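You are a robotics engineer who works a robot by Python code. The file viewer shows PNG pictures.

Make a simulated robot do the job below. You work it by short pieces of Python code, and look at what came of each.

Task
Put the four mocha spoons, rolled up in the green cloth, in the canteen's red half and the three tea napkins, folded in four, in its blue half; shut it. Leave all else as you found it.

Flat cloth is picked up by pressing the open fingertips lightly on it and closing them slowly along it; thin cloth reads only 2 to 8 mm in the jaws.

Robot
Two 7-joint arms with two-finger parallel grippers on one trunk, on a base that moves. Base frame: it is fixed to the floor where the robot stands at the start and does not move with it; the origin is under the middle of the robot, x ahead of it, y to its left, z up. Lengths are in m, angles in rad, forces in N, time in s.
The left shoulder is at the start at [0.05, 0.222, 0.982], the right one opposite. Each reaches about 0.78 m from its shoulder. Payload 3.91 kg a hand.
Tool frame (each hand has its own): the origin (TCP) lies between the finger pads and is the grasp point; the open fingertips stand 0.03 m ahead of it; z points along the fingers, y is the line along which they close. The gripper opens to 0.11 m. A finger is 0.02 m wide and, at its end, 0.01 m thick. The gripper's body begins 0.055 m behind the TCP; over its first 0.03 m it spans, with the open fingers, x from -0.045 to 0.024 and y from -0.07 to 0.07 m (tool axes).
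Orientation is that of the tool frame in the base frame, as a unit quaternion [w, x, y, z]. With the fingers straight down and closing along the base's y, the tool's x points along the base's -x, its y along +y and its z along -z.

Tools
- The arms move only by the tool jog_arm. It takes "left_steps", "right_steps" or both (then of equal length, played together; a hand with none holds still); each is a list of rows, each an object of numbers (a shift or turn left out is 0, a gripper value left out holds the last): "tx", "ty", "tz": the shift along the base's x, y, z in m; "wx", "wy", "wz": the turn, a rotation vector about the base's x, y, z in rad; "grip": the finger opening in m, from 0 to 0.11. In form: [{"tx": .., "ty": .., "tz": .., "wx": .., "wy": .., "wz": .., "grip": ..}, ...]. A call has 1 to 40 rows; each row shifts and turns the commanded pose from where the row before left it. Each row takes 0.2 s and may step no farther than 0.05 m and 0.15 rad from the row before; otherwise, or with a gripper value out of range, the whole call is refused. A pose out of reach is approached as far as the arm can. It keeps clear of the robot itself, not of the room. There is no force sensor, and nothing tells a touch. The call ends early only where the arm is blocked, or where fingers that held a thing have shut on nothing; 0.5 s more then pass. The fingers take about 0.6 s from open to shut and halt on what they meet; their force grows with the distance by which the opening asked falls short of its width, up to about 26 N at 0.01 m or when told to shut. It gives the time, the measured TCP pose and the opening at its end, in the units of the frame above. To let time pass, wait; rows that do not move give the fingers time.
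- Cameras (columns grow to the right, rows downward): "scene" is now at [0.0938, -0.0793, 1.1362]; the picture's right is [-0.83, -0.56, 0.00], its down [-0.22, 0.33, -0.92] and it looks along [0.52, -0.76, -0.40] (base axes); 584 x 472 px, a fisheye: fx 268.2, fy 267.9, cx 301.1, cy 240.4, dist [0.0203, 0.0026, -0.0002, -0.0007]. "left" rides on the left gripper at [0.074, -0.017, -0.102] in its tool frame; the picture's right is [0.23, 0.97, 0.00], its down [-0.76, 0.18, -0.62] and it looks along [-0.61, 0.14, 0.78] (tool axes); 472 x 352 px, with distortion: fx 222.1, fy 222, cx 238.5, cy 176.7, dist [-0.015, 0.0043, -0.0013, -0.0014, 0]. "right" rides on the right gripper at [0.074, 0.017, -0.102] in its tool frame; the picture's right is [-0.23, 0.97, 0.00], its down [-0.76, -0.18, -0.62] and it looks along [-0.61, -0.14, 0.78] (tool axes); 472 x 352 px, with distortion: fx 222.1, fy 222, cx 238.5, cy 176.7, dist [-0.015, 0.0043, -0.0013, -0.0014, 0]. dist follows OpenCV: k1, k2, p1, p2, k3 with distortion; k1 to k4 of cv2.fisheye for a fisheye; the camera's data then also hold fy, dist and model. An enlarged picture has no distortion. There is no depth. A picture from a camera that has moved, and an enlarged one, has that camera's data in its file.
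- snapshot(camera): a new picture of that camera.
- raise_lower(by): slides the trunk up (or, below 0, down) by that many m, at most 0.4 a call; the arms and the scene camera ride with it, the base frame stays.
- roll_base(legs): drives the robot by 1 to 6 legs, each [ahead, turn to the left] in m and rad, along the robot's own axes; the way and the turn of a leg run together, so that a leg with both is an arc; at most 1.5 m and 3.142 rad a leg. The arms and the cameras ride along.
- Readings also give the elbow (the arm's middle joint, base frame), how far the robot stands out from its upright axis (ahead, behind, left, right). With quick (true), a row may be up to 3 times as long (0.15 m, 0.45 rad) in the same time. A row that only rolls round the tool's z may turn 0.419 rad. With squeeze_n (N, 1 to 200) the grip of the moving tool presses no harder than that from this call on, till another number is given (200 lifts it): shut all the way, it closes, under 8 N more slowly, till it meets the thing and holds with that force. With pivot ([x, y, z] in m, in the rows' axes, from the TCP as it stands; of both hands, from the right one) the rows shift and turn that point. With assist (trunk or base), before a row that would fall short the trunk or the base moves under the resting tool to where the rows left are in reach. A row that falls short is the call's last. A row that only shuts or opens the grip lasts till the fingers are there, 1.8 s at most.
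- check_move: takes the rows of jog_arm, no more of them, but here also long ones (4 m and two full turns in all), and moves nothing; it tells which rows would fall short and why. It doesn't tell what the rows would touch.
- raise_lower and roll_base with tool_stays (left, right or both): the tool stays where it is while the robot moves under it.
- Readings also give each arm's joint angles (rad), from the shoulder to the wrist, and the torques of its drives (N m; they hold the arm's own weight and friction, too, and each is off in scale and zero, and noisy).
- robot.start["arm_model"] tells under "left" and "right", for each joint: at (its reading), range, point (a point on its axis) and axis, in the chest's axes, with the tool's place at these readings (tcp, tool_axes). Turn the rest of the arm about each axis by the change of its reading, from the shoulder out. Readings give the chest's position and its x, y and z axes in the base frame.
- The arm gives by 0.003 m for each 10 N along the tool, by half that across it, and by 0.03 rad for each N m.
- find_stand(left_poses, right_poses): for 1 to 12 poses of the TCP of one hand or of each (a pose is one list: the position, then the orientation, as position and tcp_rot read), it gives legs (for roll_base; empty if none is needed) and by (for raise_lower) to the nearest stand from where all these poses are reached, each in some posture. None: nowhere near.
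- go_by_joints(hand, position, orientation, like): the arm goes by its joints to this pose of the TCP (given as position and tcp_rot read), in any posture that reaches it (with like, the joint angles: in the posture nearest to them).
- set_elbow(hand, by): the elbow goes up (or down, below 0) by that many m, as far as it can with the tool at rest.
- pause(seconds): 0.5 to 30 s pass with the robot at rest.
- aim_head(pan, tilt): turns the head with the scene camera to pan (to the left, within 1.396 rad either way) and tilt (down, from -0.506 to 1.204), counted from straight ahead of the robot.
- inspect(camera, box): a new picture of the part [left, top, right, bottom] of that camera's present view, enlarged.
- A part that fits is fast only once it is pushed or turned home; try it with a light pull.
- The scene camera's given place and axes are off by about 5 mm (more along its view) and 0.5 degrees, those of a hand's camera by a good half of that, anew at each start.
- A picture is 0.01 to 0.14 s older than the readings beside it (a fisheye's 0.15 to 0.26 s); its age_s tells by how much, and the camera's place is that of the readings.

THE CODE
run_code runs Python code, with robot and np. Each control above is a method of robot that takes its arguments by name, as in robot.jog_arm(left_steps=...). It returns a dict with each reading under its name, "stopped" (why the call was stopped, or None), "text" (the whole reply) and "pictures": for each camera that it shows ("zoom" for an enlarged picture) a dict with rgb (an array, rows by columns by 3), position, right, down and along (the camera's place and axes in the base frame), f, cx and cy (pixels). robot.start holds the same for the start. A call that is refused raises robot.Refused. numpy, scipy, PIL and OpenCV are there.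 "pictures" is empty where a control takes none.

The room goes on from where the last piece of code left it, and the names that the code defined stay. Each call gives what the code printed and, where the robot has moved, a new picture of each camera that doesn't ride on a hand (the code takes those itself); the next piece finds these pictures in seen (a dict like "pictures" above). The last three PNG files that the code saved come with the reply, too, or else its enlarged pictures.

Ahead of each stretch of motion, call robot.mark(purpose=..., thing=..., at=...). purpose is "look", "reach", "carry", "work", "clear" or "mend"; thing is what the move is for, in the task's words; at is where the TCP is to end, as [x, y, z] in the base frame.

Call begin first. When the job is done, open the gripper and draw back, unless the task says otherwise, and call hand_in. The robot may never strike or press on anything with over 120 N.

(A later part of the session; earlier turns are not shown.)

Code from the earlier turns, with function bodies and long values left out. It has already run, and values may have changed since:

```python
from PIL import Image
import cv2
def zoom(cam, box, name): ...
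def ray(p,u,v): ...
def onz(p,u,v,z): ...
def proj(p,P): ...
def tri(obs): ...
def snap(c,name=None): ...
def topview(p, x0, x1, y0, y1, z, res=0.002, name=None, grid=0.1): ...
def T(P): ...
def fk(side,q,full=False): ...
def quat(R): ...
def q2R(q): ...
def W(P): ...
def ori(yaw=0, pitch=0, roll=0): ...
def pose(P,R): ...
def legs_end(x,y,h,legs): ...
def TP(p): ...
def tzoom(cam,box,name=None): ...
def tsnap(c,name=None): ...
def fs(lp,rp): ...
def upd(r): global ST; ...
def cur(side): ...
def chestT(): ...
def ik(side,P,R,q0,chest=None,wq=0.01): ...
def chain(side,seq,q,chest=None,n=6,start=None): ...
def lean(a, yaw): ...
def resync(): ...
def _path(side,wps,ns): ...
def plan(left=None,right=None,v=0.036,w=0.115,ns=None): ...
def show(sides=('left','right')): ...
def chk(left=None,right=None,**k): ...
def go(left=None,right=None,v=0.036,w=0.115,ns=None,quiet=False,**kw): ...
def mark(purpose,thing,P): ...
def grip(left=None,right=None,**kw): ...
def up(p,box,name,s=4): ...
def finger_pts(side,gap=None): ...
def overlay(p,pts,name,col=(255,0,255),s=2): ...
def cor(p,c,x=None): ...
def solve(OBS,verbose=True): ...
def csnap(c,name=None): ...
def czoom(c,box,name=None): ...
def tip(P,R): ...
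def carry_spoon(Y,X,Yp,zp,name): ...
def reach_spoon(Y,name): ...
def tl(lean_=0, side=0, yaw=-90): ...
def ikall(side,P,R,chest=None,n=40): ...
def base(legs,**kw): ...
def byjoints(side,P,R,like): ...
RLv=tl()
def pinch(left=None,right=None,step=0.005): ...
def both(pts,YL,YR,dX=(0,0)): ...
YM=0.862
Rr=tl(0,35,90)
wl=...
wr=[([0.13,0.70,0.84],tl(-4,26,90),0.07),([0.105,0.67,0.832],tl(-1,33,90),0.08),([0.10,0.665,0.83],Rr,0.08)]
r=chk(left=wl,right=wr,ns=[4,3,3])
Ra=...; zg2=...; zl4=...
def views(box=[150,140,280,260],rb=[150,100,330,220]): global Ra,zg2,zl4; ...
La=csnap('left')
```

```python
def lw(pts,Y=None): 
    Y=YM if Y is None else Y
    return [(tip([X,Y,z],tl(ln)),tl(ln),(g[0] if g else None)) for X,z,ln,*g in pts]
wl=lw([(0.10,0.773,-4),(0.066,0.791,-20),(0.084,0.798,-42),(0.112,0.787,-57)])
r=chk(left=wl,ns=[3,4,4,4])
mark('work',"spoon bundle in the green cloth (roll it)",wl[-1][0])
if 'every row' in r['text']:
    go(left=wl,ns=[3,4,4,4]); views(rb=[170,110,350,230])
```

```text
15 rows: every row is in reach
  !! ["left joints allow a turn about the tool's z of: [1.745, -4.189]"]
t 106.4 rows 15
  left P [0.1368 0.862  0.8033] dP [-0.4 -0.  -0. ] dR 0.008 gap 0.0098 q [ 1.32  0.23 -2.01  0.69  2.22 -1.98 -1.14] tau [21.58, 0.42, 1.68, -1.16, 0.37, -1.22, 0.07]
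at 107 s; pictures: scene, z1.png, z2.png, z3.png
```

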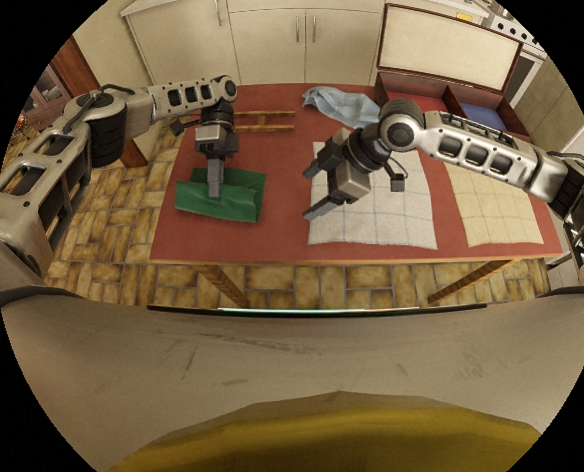

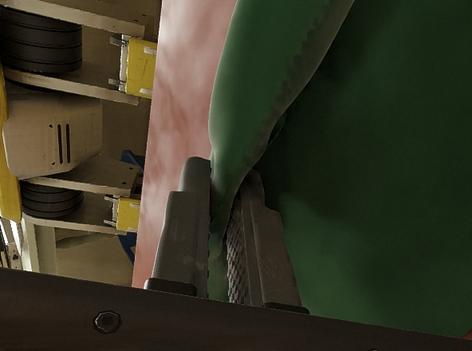

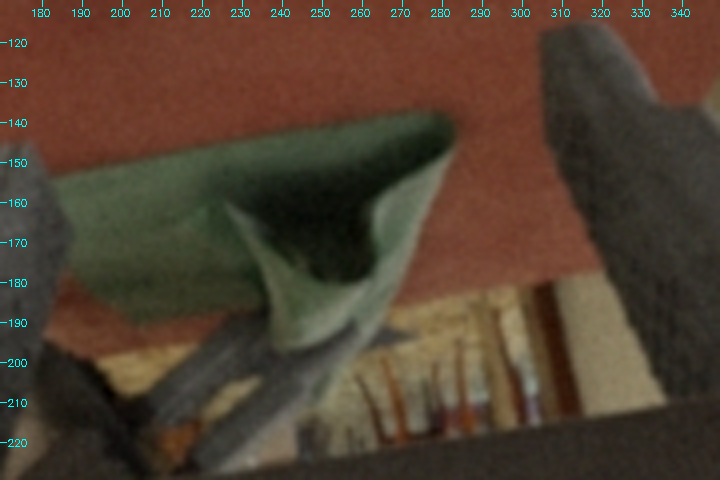

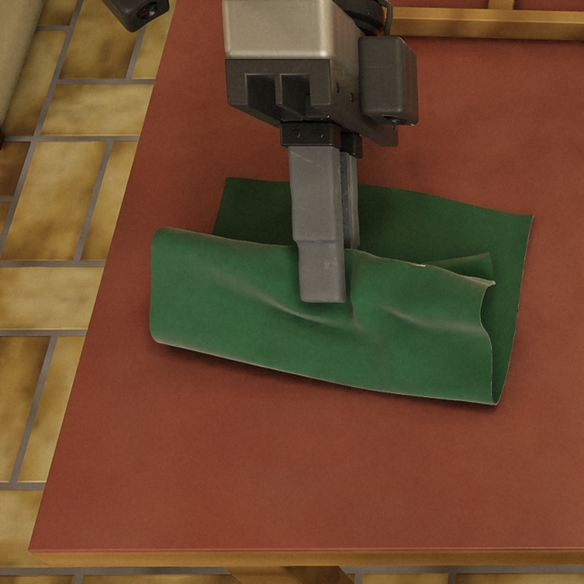

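```python
def bright(cam,box,name,n=4,gam=0.55,s=2,rot=False):
    ps=[czoom(cam,box) for _ in range(n)]
    a=np.mean([p['rgb'].astype(float) for p in ps],0)/255
    a=(np.clip(a/np.percentile(a,99.5),0,1)**gam*255).astype(np.uint8)
    a=cv2.resize(a,None,fx=s,fy=s,interpolation=cv2.INTER_CUBIC)
    if rot: a=a[::-1,::-1]
    Image.fromarray(np.ascontiguousarray(a)).save(name); return ps[0]
pr=bright('right',[190,120,310,210],'z1.png',rot=True)
pl=bright('left',[150,0,400,190],'z2.png')
ps=bright('scene',[210,160,280,230],'z3.png',s=1)
```

```text
at 107 s; pictures: z1.png, z2.png, z3.png
```

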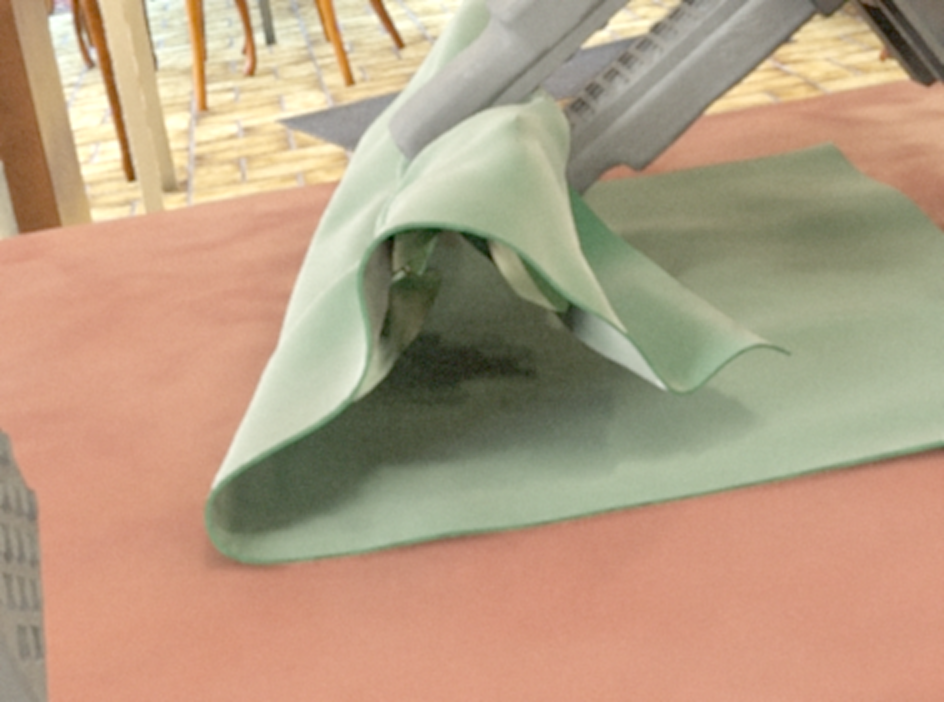

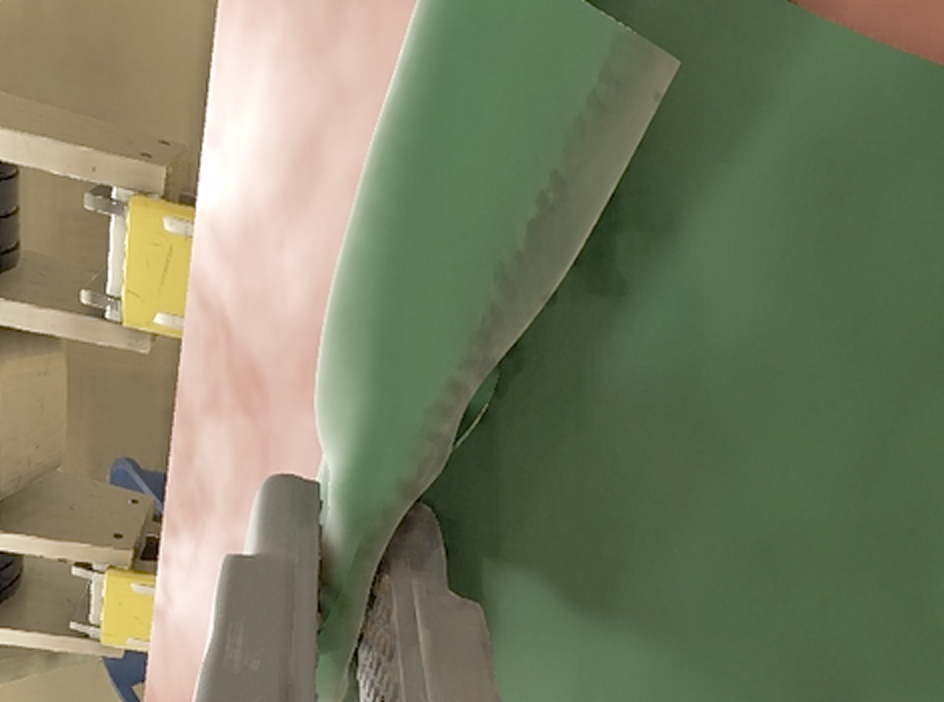

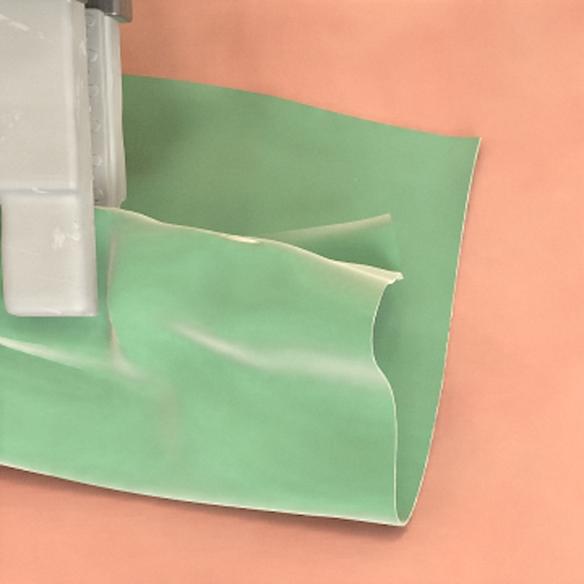

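```python
def rp(x,y): return ((943-x)/2-0.25,(701-y)/2-0.25)
def ony(p,u,v,Y):
    o,d=ray(p,u,v); return o+d*(Y-o[1])/d[1]
print('corner',tri([(pr,*rp(788,352)),(ps,390,214)]))
print('rear fold',tri([(pr,*rp(207,515)),(ps,403,522)]))
print('S bend',tri([(pr,*rp(362,385)),(ps,393,400)]))
for n,xy,Y in [('top',(430,228),0.783),('front',(625,335),0.783),('valley',(683,390),0.783),('bowl front tip',(660,385),0.80),('bowl2',(565,310),0.80),('bowl rear',(365,390),0.805),('bowl rear2',(420,280),0.805)]: print(n,ony(pr,*rp(*xy),Y))
for uv in [(226,178),(533,215),(152,340),(497,404)]: print(onz(zg2,*uv,0.762))
print(pr['position'])
```

```text
corner (array([0.1523, 0.7863, 0.7746]), [0.0004, 0.0004])
rear fold (array([0.0635, 0.7773, 0.7705]), [0.0007, 0.0007])
S bend (array([0.0886, 0.7791, 0.7851]), [0.0002, 0.0002])
top [0.1017 0.783  0.8047]
front [0.1274 0.783  0.7836]
valley [0.135  0.783  0.7733]
bowl front tip [0.1352 0.8    0.7679]
bowl2 [0.1217 0.8    0.7832]
bowl rear [0.0893 0.805  0.7745]
bowl rear2 [0.1005 0.805  0.7907]
[0.2126 0.9433 0.762 ]
[0.1865 0.7661 0.762 ]
[0.1047 0.963  0.762 ]
[0.0668 0.7778 0.762 ]
[0.0839 0.5494 0.8699]
at 107 s; pictures: none, as the robot has not moved
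```

```python
wl=lw([(0.088,0.793,-42),(0.066,0.786,-15),(0.056,0.773,8),(0.052,0.7685,25)])
r=chk(left=wl,ns=[3,4,4,3])
mark('mend',"spoon bundle in the green cloth (set it back on its flap)",wl[-1][0])
if 'every row' in r['text']:
    go(left=wl,ns=[3,4,4,3])
    pr=bright('right',[210,110,330,200],'z1.png',rot=True)
    pl=bright('left',[130,0,400,200],'z2.png',n=2)
    zg2=czoom('scene',[150,150,280,270],'z3.png')
```

```text
14 rows: every row is in reach
  !! ["left joints allow a turn about the tool's z of: [3.491, -4.363]"]
t 109.7 rows 14
  left P [0.0395 0.8622 0.7964] dP [0.2 0.2 0.7] dR 0.005 gap 0.0091 q [ 1.46  0.88 -2.2   2.43  0.5  -1.27  0.28] tau [11.25, -0.26, 2.51, 1.85, -0.39, -0.39, 0.04]
at 110 s; pictures: scene, z1.png, z2.png, z3.png
```

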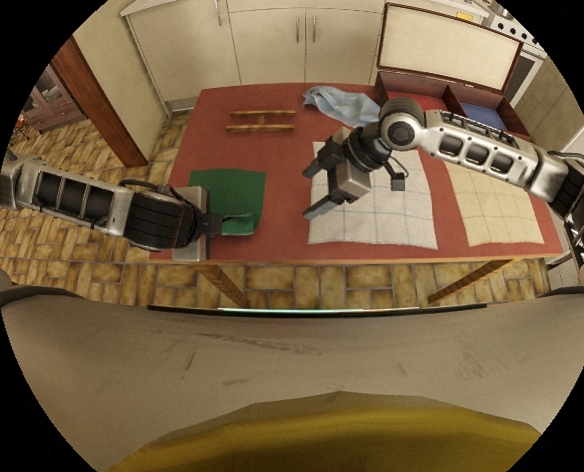

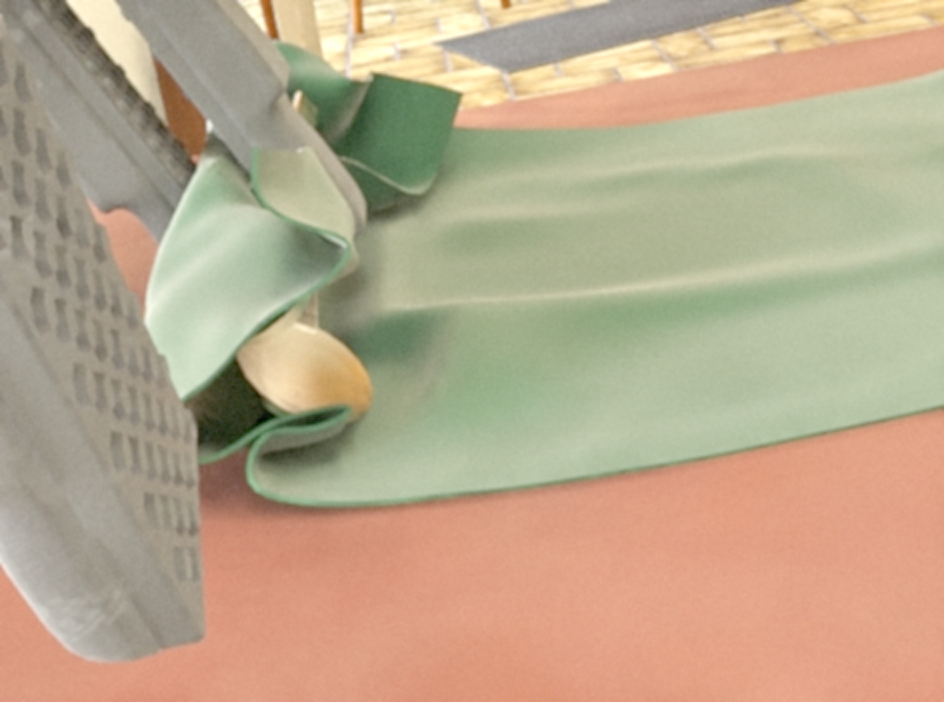

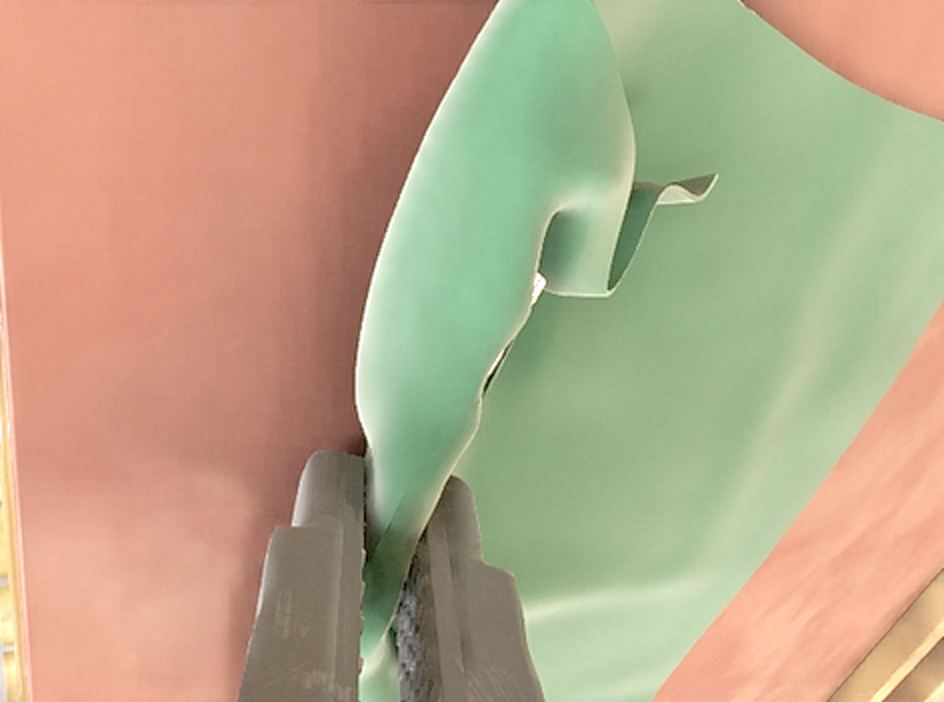

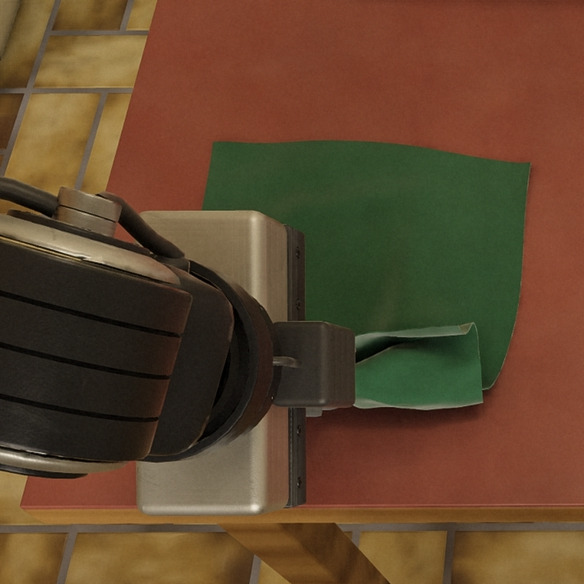

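```python
pr=bright('right',[255,150,315,195],'z1.png',rot=True)
pl=bright('left',[220,0,360,130],'z2.png',n=2)
La=csnap('left'); up(La,[0,0,472,260],'z3.png',s=2)
for uv in [(213,142),(530,163),(490,388)]: print(onz(zg2,*uv,0.762))
```

```text
[0.2037 0.9461 0.762 ]
[0.1892 0.7676 0.762 ]
[0.0502 0.7796 0.762 ]
at 110 s; pictures: z1.png, z2.png, z3.png
```

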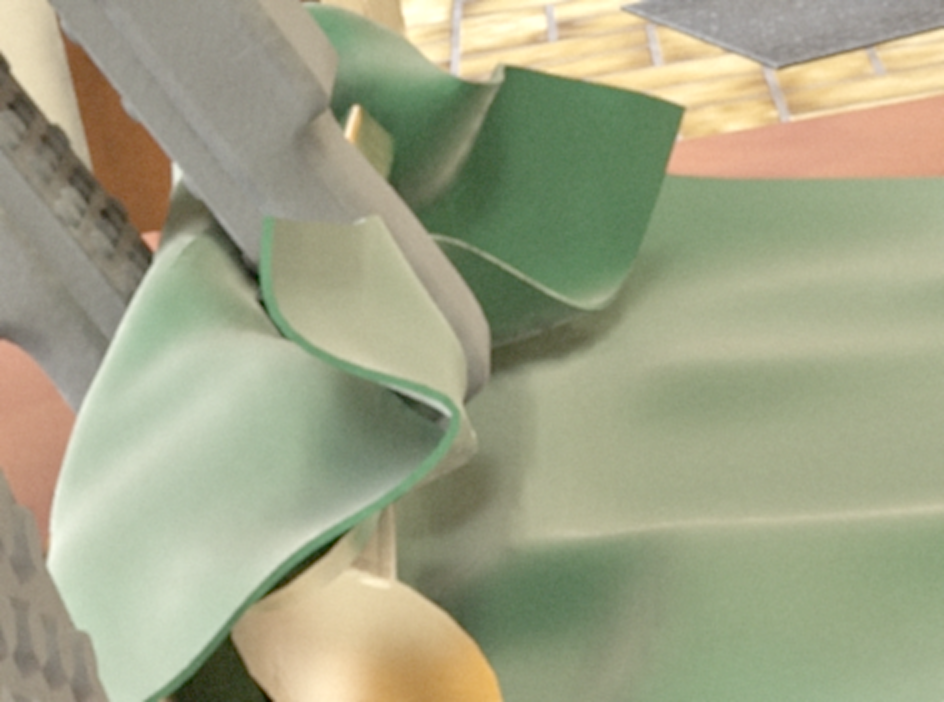

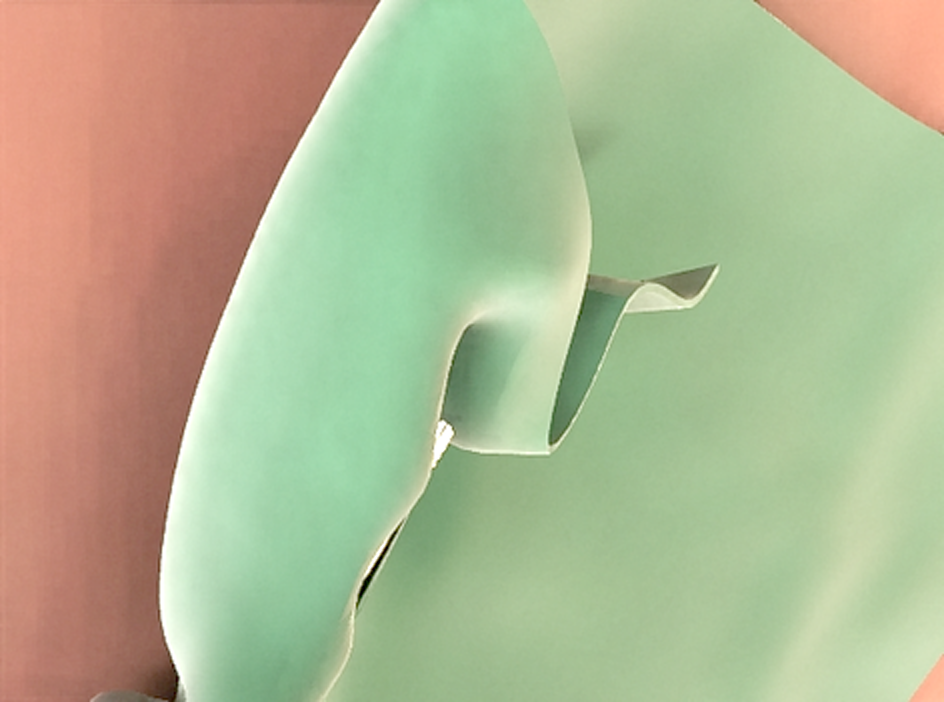

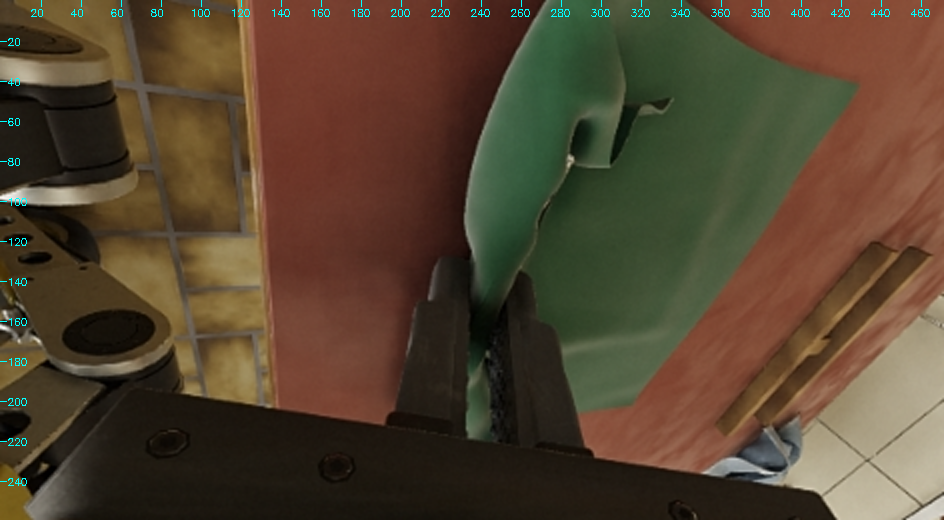

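```python
Rl=tl(0,-15)
wl=[(tip([0.053,YM,0.772],tl(20)),tl(20),0.03),(tip([0.052,YM,0.785],tl(12)),tl(12),0.046),(tip([0.055,YM+0.01,0.825],tl(4)),tl(4),0.05),(tip([0.08,0.935,0.835],Rl),Rl,0.06)]
mark('clear',"spoon bundle in the green cloth",wl[-1][0])
go(left=wl,ns=[4,2,3,4])
pr=bright('right',[210,120,320,200],'z1.png',rot=True)
pl=bright('left',[130,50,370,230],'z2.png',n=2,rot=True)
zg2=bright('scene',[165,165,275,265],'z3.png',n=2,s=1.5,gam=0.7)
```

```text
!! ["left joints allow a turn about the tool's z of: [2.094, -3.665]"]
t 113.4 rows 13
  left P [0.0802 0.943  0.8648] dP [0.2 0.3 0.8] dR 0.005 gap 0.0609 q [ 1.73  1.27 -2.03  2.11  1.65 -1.09 -0.79] tau [11.22, -0.88, 3.53, 0.25, 0.11, 0.22, 0.1]
at 113 s; pictures: scene, z1.png, z2.png, z3.png
```

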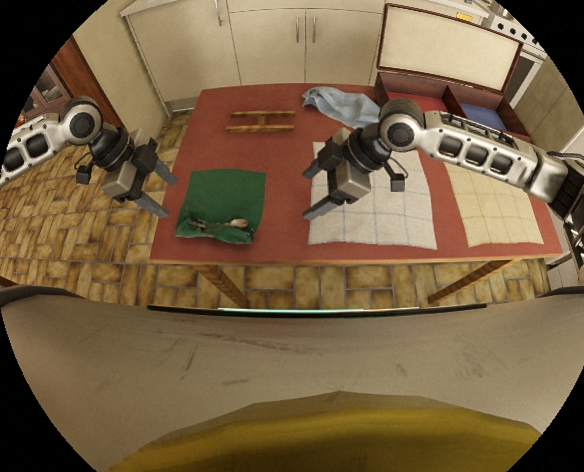

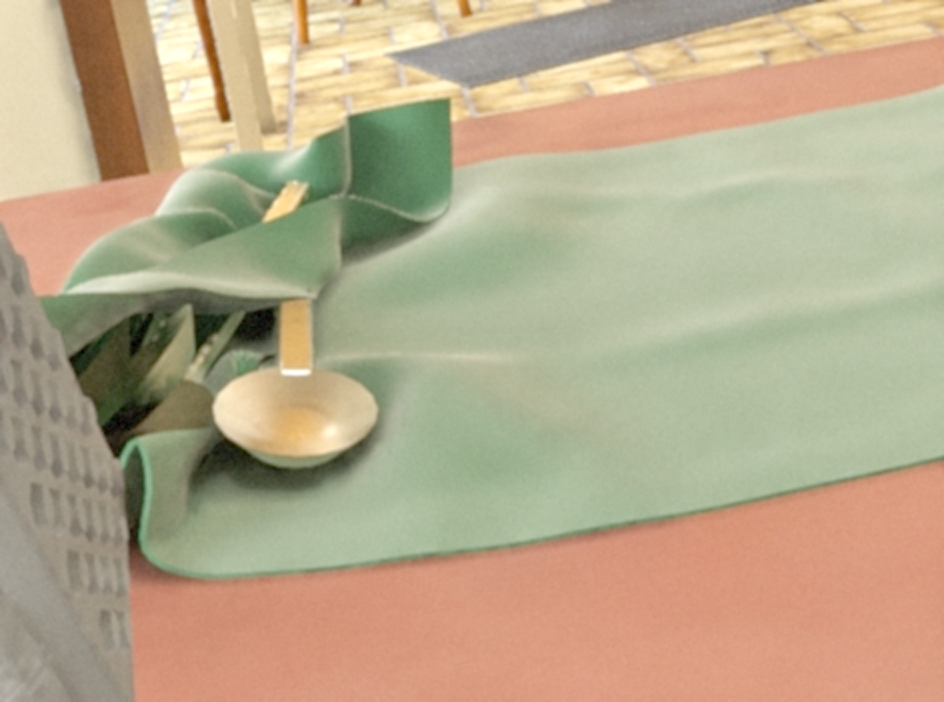

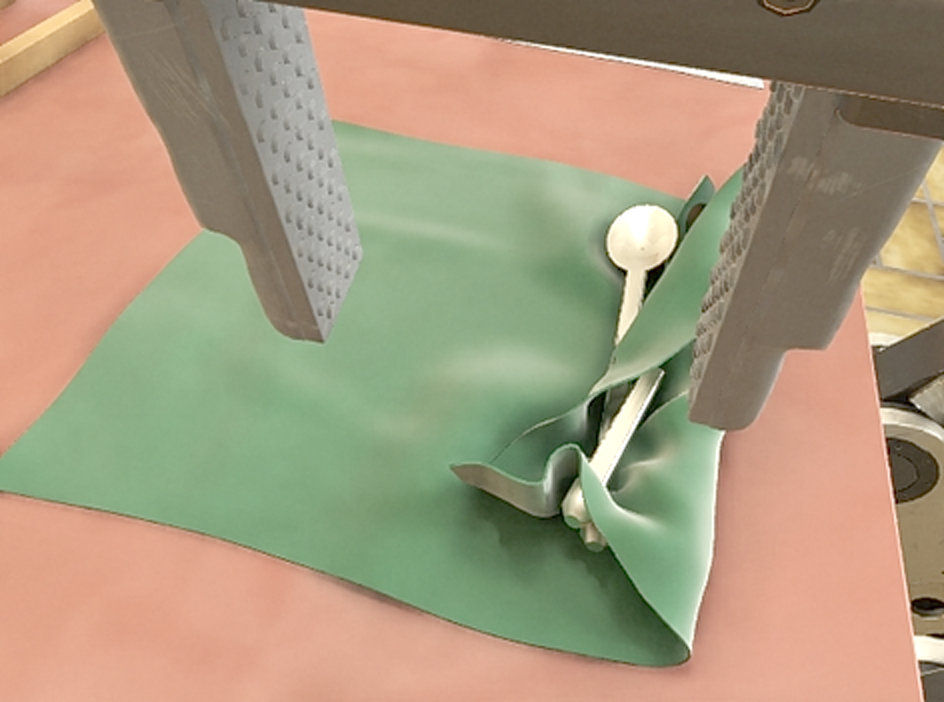

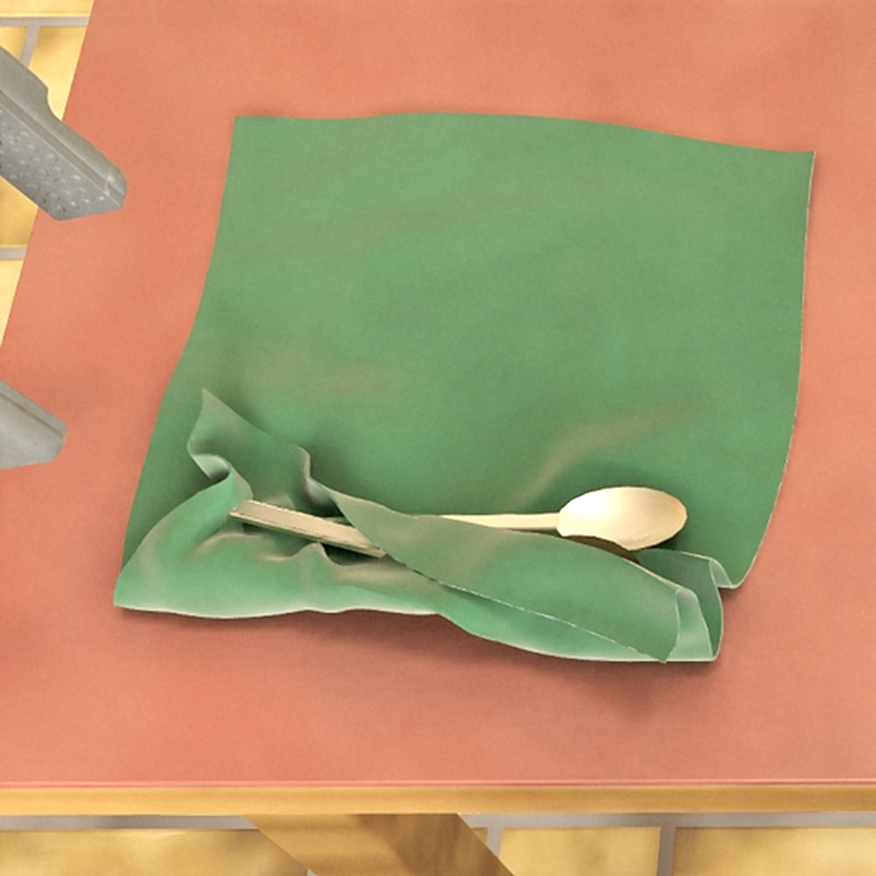

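```python
def sp(x,y,s=1.5): return ((x+0.5)/s-0.5,(y+0.5)/s-0.5)
print('left corner',tri([(zg2,*sp(204,388)),(pl,*rp(452,467)),(pr,*rp(449,98))]))
print('left side 2',tri([(zg2,*sp(188,446)),(pl,*rp(548,515)),(pr,*rp(347,116))]))
print('near edge low',tri([(zg2,*sp(306,448)),(pr,*rp(440,218))]))
print('left rear fold',tri([(zg2,*sp(114,604)),(pl,*rp(690,655))]))
print('handle in',tri([(zg2,*sp(236,508)),(pl,*rp(598,470)),(pr,*rp(295,185))]))
print('handle out',tri([(zg2,*sp(383,551)),(pl,*rp(655,373))]))
print('bowl',tri([(zg2,*sp(622,517)),(pl,*rp(642,237)),(pr,*rp(295,410))]))
print('pleat',tri([(zg2,*sp(714,560)),(pr,*rp(135,443))]))
for z in (0.775,0.785,0.795): print(z,onz(zg2,*sp(668,660),z),onz(zg2,*sp(680,590),z),onz(zg2,*sp(715,659),z))
ps=bright('scene',[222,205,266,255],'z1.png',n=2,s=1.5,gam=0.7)
pr2=bright('right',[265,125,345,185],'z2.png',rot=True)
```

```text
left corner (array([0.0939, 0.9261, 0.7838]), [0.0008, 0.0006, 0.0007])
left side 2 (array([0.0735, 0.9291, 0.7824]), [0.0036, 0.0035, 0.0013])
near edge low (array([0.0866, 0.9031, 0.7661]), [0.0012, 0.0012])
left rear fold (array([0.0372, 0.9458, 0.7665]), [0.0004, 0.0004])
handle in (array([0.0617, 0.9135, 0.7757]), [0.0006, 0.0009, 0.0004])
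handle out (array([0.0517, 0.8744, 0.7702]), [0.0006, 0.0006])
bowl (array([0.0619, 0.8122, 0.7682]), [0.0008, 0.0008, 0.0008])
pleat (array([0.0436, 0.783 , 0.7797]), [0.0001, 0.0001])
0.775 [0.017  0.7937 0.775 ] [0.0372 0.7924 0.775 ] [0.0173 0.7816 0.775 ]
0.785 [0.0127 0.7914 0.785 ] [0.0324 0.7901 0.785 ] [0.013  0.7795 0.785 ]
0.795 [0.0084 0.7891 0.795 ] [0.0276 0.7878 0.795 ] [0.0087 0.7774 0.795 ]
at 113 s; pictures: z1.png, z2.png
```

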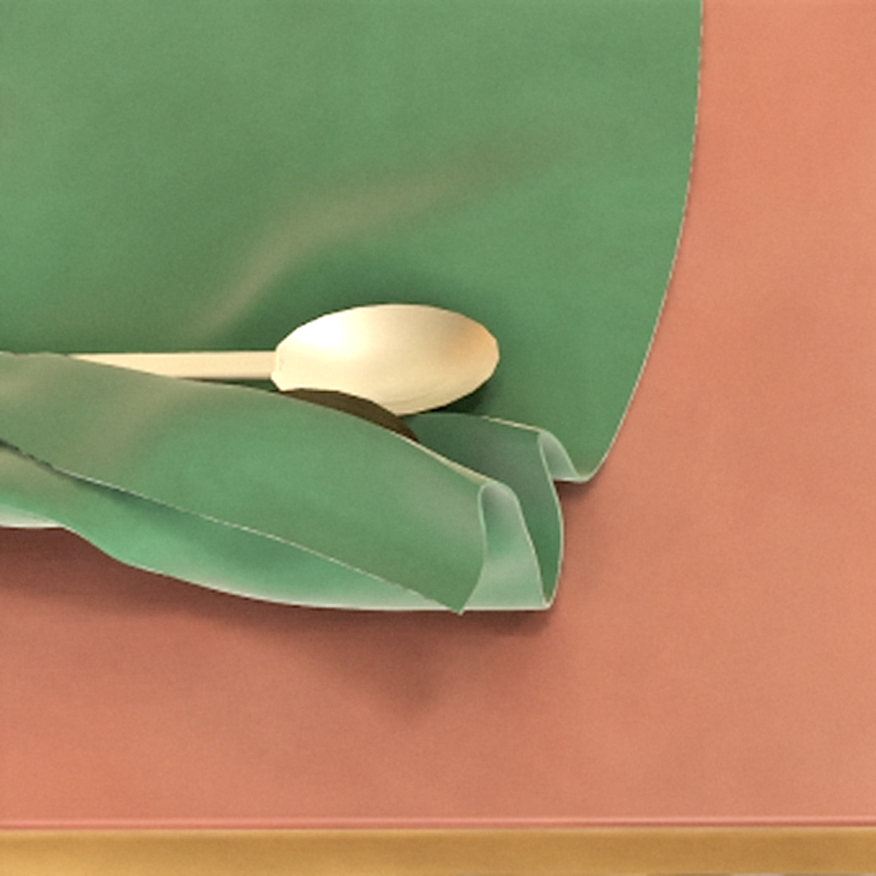

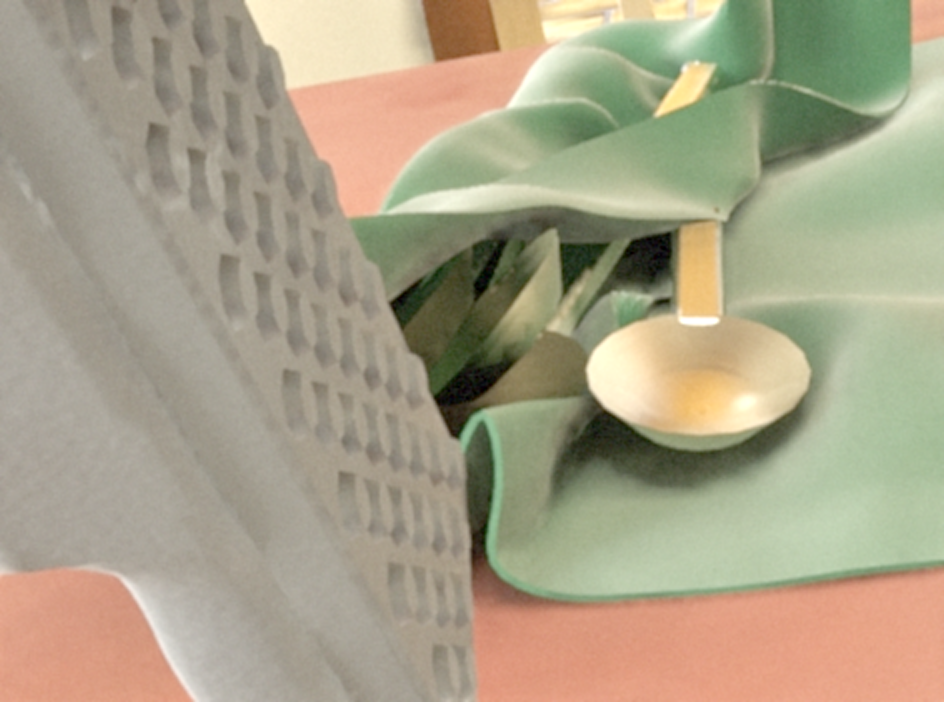

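```python
RLc=ori(0,0,-35); RRc=tl(0,10,90)
tL=np.array([0.088,0.9165,0.7755]); tR=np.array([0.018,0.787,0.788])
wl=[(tip(tL+[0,0.02,0.04],ori(-15,0,-30)),ori(-15,0,-30),0.03),(tip(tL+0.022*np.array([0,0.574,0.819]),RLc),RLc,0.02)]
wr=[(tip(tR+[0.01,-0.02,0.04],tl(0,14,90)),tl(0,14,90),0.05),(tip(tR+[0,-0.003,0.022],RRc),RRc,0.04)]
r=chk(left=wl,right=wr,ns=[None,3])
mark('mend',"green cloth's flap corners",tip(tL,RLc))
if 'every row' in r['text']:
    go(left=wl,right=wr,ns=[None,3])
    pr=bright('right',[140,60,340,210],'z1.png',rot=True)
    pl=bright('left',[130,50,370,230],'z2.png',n=2,rot=True)
```

```text
15 rows: every row is in reach
  !! ["left joints allow a turn about the tool's z of: [3.142, -2.793]", "right joints allow a turn about the tool's z of: [3.142, -3.316]"]
t 116.9 rows 15
  left P [0.0879 0.9469 0.8186] dP [-0.1  0.5  0.5] dR 0.005 gap 0.0199 q [ 1.57  1.31 -2.08  1.89  2.08 -0.82  0.23] tau [10.41, 0.01, 3.27, 0.58, 0.47, 0.18, 0.02]
  right P [0.0179 0.7795 0.8398] dP [-0.1  0.7  0.3] dR 0.003 gap 0.0403 q [ 1.27  0.07 -1.63  1.84  1.22 -1.41  0.21] tau [10.2, -1.46, 6.22, 2.11, -0.04, 0.21, 0.01]
at 117 s; pictures: scene, z1.png, z2.png
```

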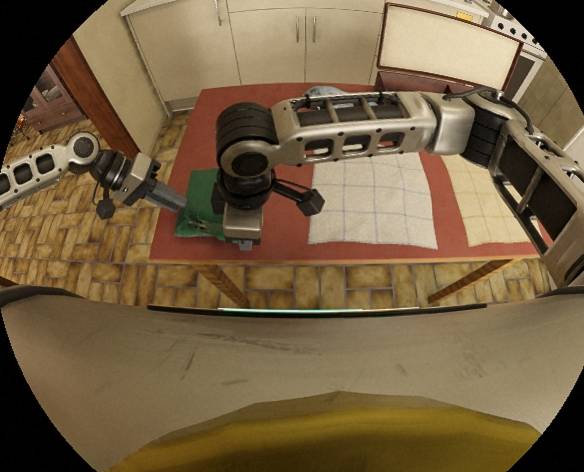

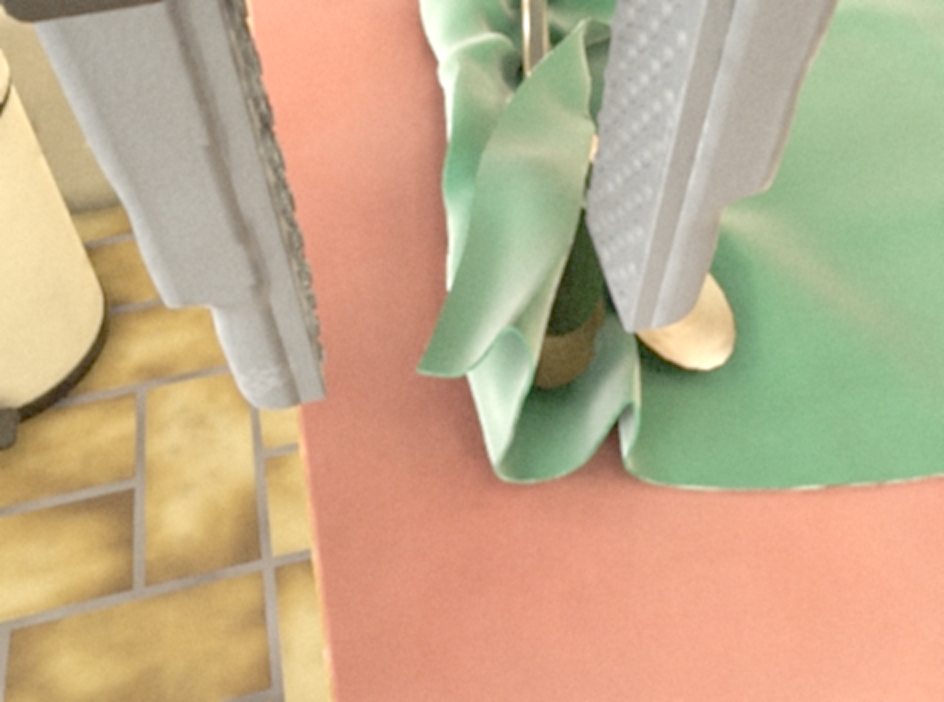

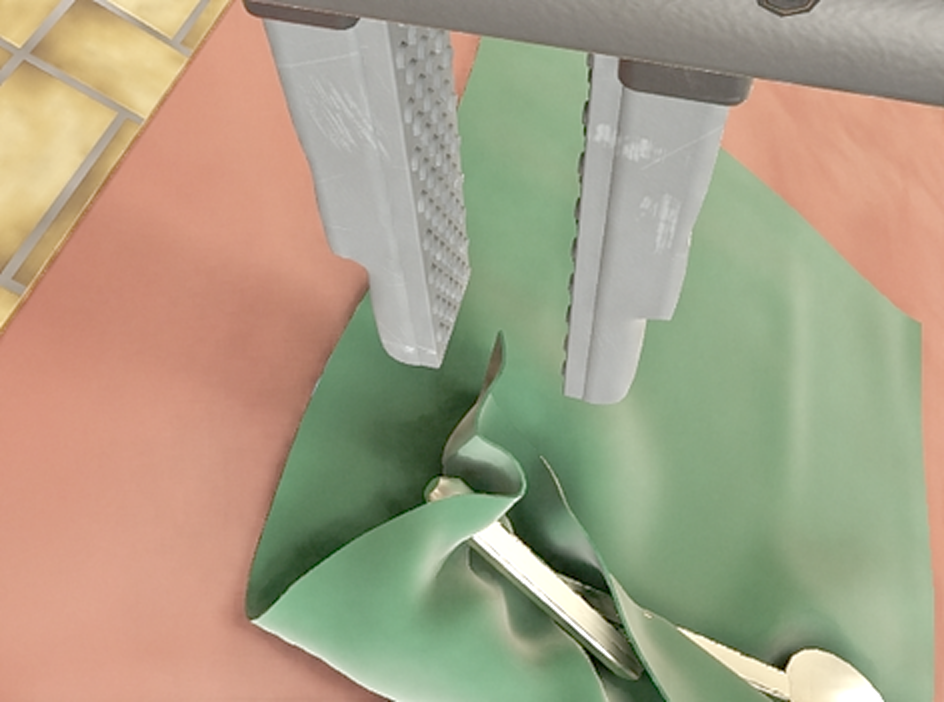

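```python
c1=tri([(pr,*rp(418,372)),(ps,*sp(462,612))]); c2=tri([(pr,*rp(515,327)),(ps,*sp(492,484))]); print(c1,c2,tri([(pr,*rp(500,472)),(ps,*sp(551,602))]))
print(tri([(pl,*rp(500,332)),(zg2,*sp(204,388))]))
```

```text
(array([0.0098, 0.7907, 0.7903]), [0.0001, 0.0001]) (array([0.0243, 0.7855, 0.803 ]), [0.0003, 0.0003]) (array([0.0206, 0.7825, 0.7694]), [0.0001, 0.0001])
(array([0.0944, 0.9261, 0.7821]), [0.0003, 0.0003])
at 117 s; pictures: none, as the robot has not moved
```

```python
tR=np.array([0.019,0.792,0.7895]); tL=np.array([0.088,0.917,0.7745])
go(left=[(tip(tL,RLc),RLc,0.02)],right=[(tip(tR,RRc),RRc,0.036)],ns=[4])
grip(left=0.0,right=0.0,squeeze_n=200)
pr=bright('right',[140,60,340,210],'z1.png',rot=True,n=2)
pl=bright('left',[130,50,370,230],'z2.png',n=2,rot=True)
```

```text
!! ["left joints allow a turn about the tool's z of: [3.316, -2.967]", "right joints allow a turn about the tool's z of: [3.316, -3.316]"]
t 118.2 rows 4
  left P [0.0877 0.9342 0.7995] dP [-0.3 -0.   0.4] dR 0.003 gap 0.0199 q [ 1.54  1.24 -2.12  1.87  2.08 -0.74  0.22] tau [11.49, 0.04, 3.56, 0.5, 0.41, 0.14, 0.08]
  right P [0.0188 0.7871 0.8191] dP [-0.2  0.3  0.1] dR 0.003 gap 0.0371 q [ 1.23  0.04 -1.67  1.79  1.18 -1.37  0.19] tau [9.86, -1.81, 6.25, 2.51, -0.09, 0.2, 0.02]
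  left P [0.0878 0.934  0.7994] dP [-0.2 -0.2  0.3] dR 0.003 gap 0.0018 q [ 1.54  1.24 -2.12  1.87  2.08 -0.74  0.23] tau [11.5, 0.13, 3.72, 0.47, 0.47, 0.02, 0.03]
  right P [0.0193 0.787  0.8191] dP [0.3 0.2 0.1] dR 0.003 gap 0.0018 q [ 1.23  0.04 -1.67  1.79  1.18 -1.37  0.19] tau [9.62, -1.76, 6.03, 2.34, -0.09, 0.2, 0.03]
at 119 s; pictures: scene, z1.png, z2.png
```

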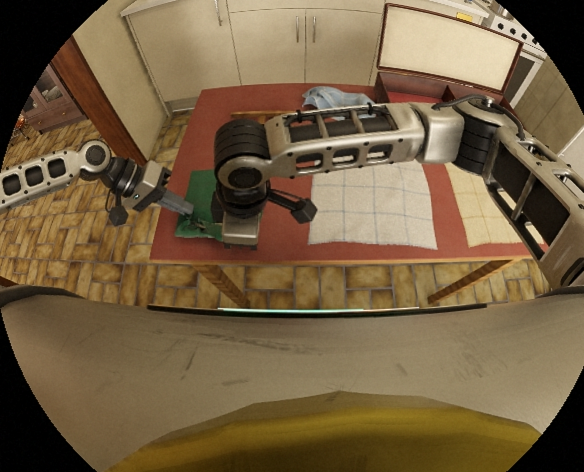

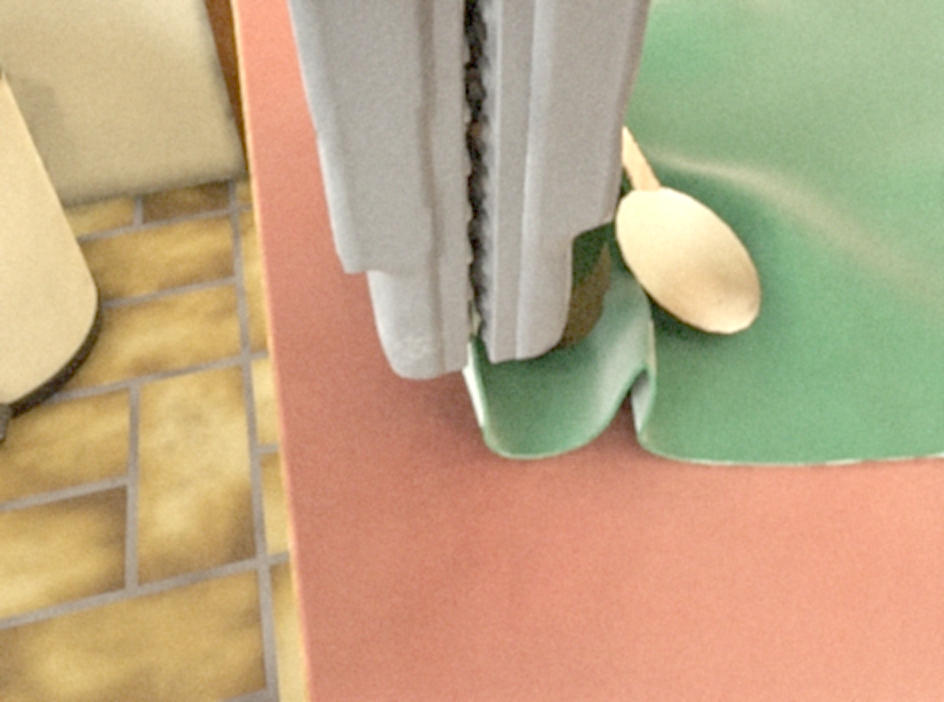

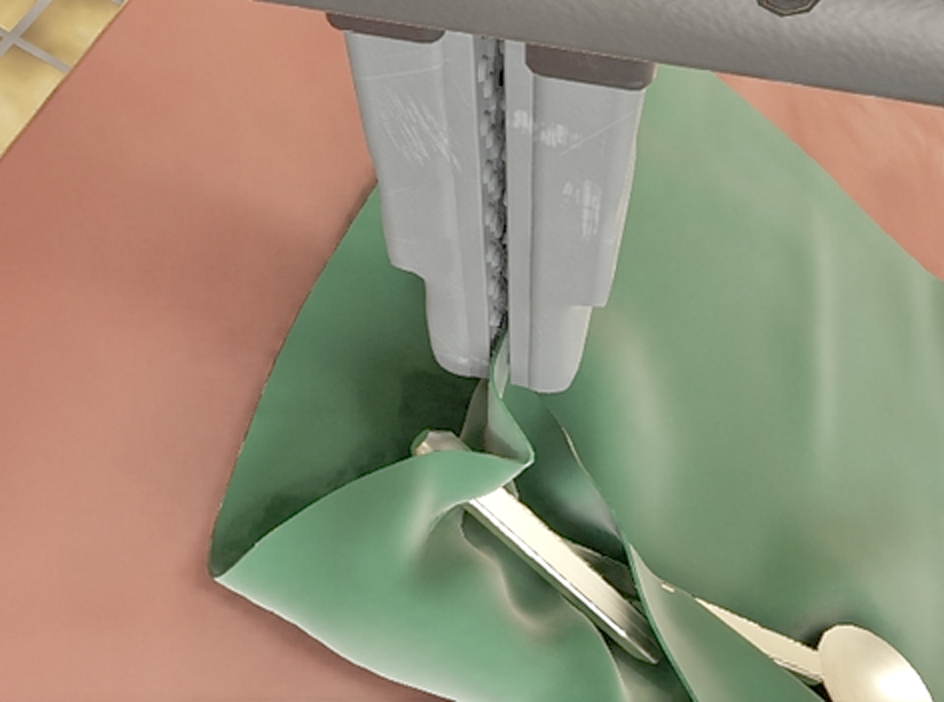

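```python
RL2=ori(0,0,-45)
wl=[(tip([0.082,0.93,0.80],ori(0,0,-40)),ori(0,0,-40),None),(tip([0.065,0.938,0.825],RL2),RL2,None)]
wr=[(tip([0.032,0.79,0.803],RRc),RRc,None),(tip([0.048,0.788,0.811],RRc),RRc,None)]
mark('mend',"green cloth's flap (stretch it)",wl[-1][0])
go(left=wl,right=wr,ns=[4,4])
pr=bright('right',[140,60,340,210],'z1.png',rot=True,n=2)
pl=bright('left',[110,20,390,230],'z2.png',n=2,rot=True)
zg2=bright('scene',[160,160,270,260],'z3.png',n=2,s=1.5,gam=0.7)
```

```text
!! ["left joints allow a turn about the tool's z of: [2.967, -2.967]", "right joints allow a turn about the tool's z of: [3.316, -3.142]"]
t 120.8 rows 8
  left P [0.0649 0.9587 0.8467] dP [-0.1 -0.5  0.5] dR 0.003 gap 0.0018 q [ 1.53  1.45 -2.02  1.91  2.3  -0.9  -0.01] tau [10.39, 0.33, 4.03, 0.4, 0.6, -0.18, 0.1]
  right P [0.0484 0.7837 0.8405] dP [ 0.4  0.9 -0. ] dR 0.004 gap 0.0018 q [ 1.28  0.06 -1.61  1.74  1.25 -1.39  0.1 ] tau [10.8, -1.05, 6.31, 1.92, -0.01, 0.06, -0.02]
at 121 s; pictures: scene, z1.png, z2.png, z3.png
```

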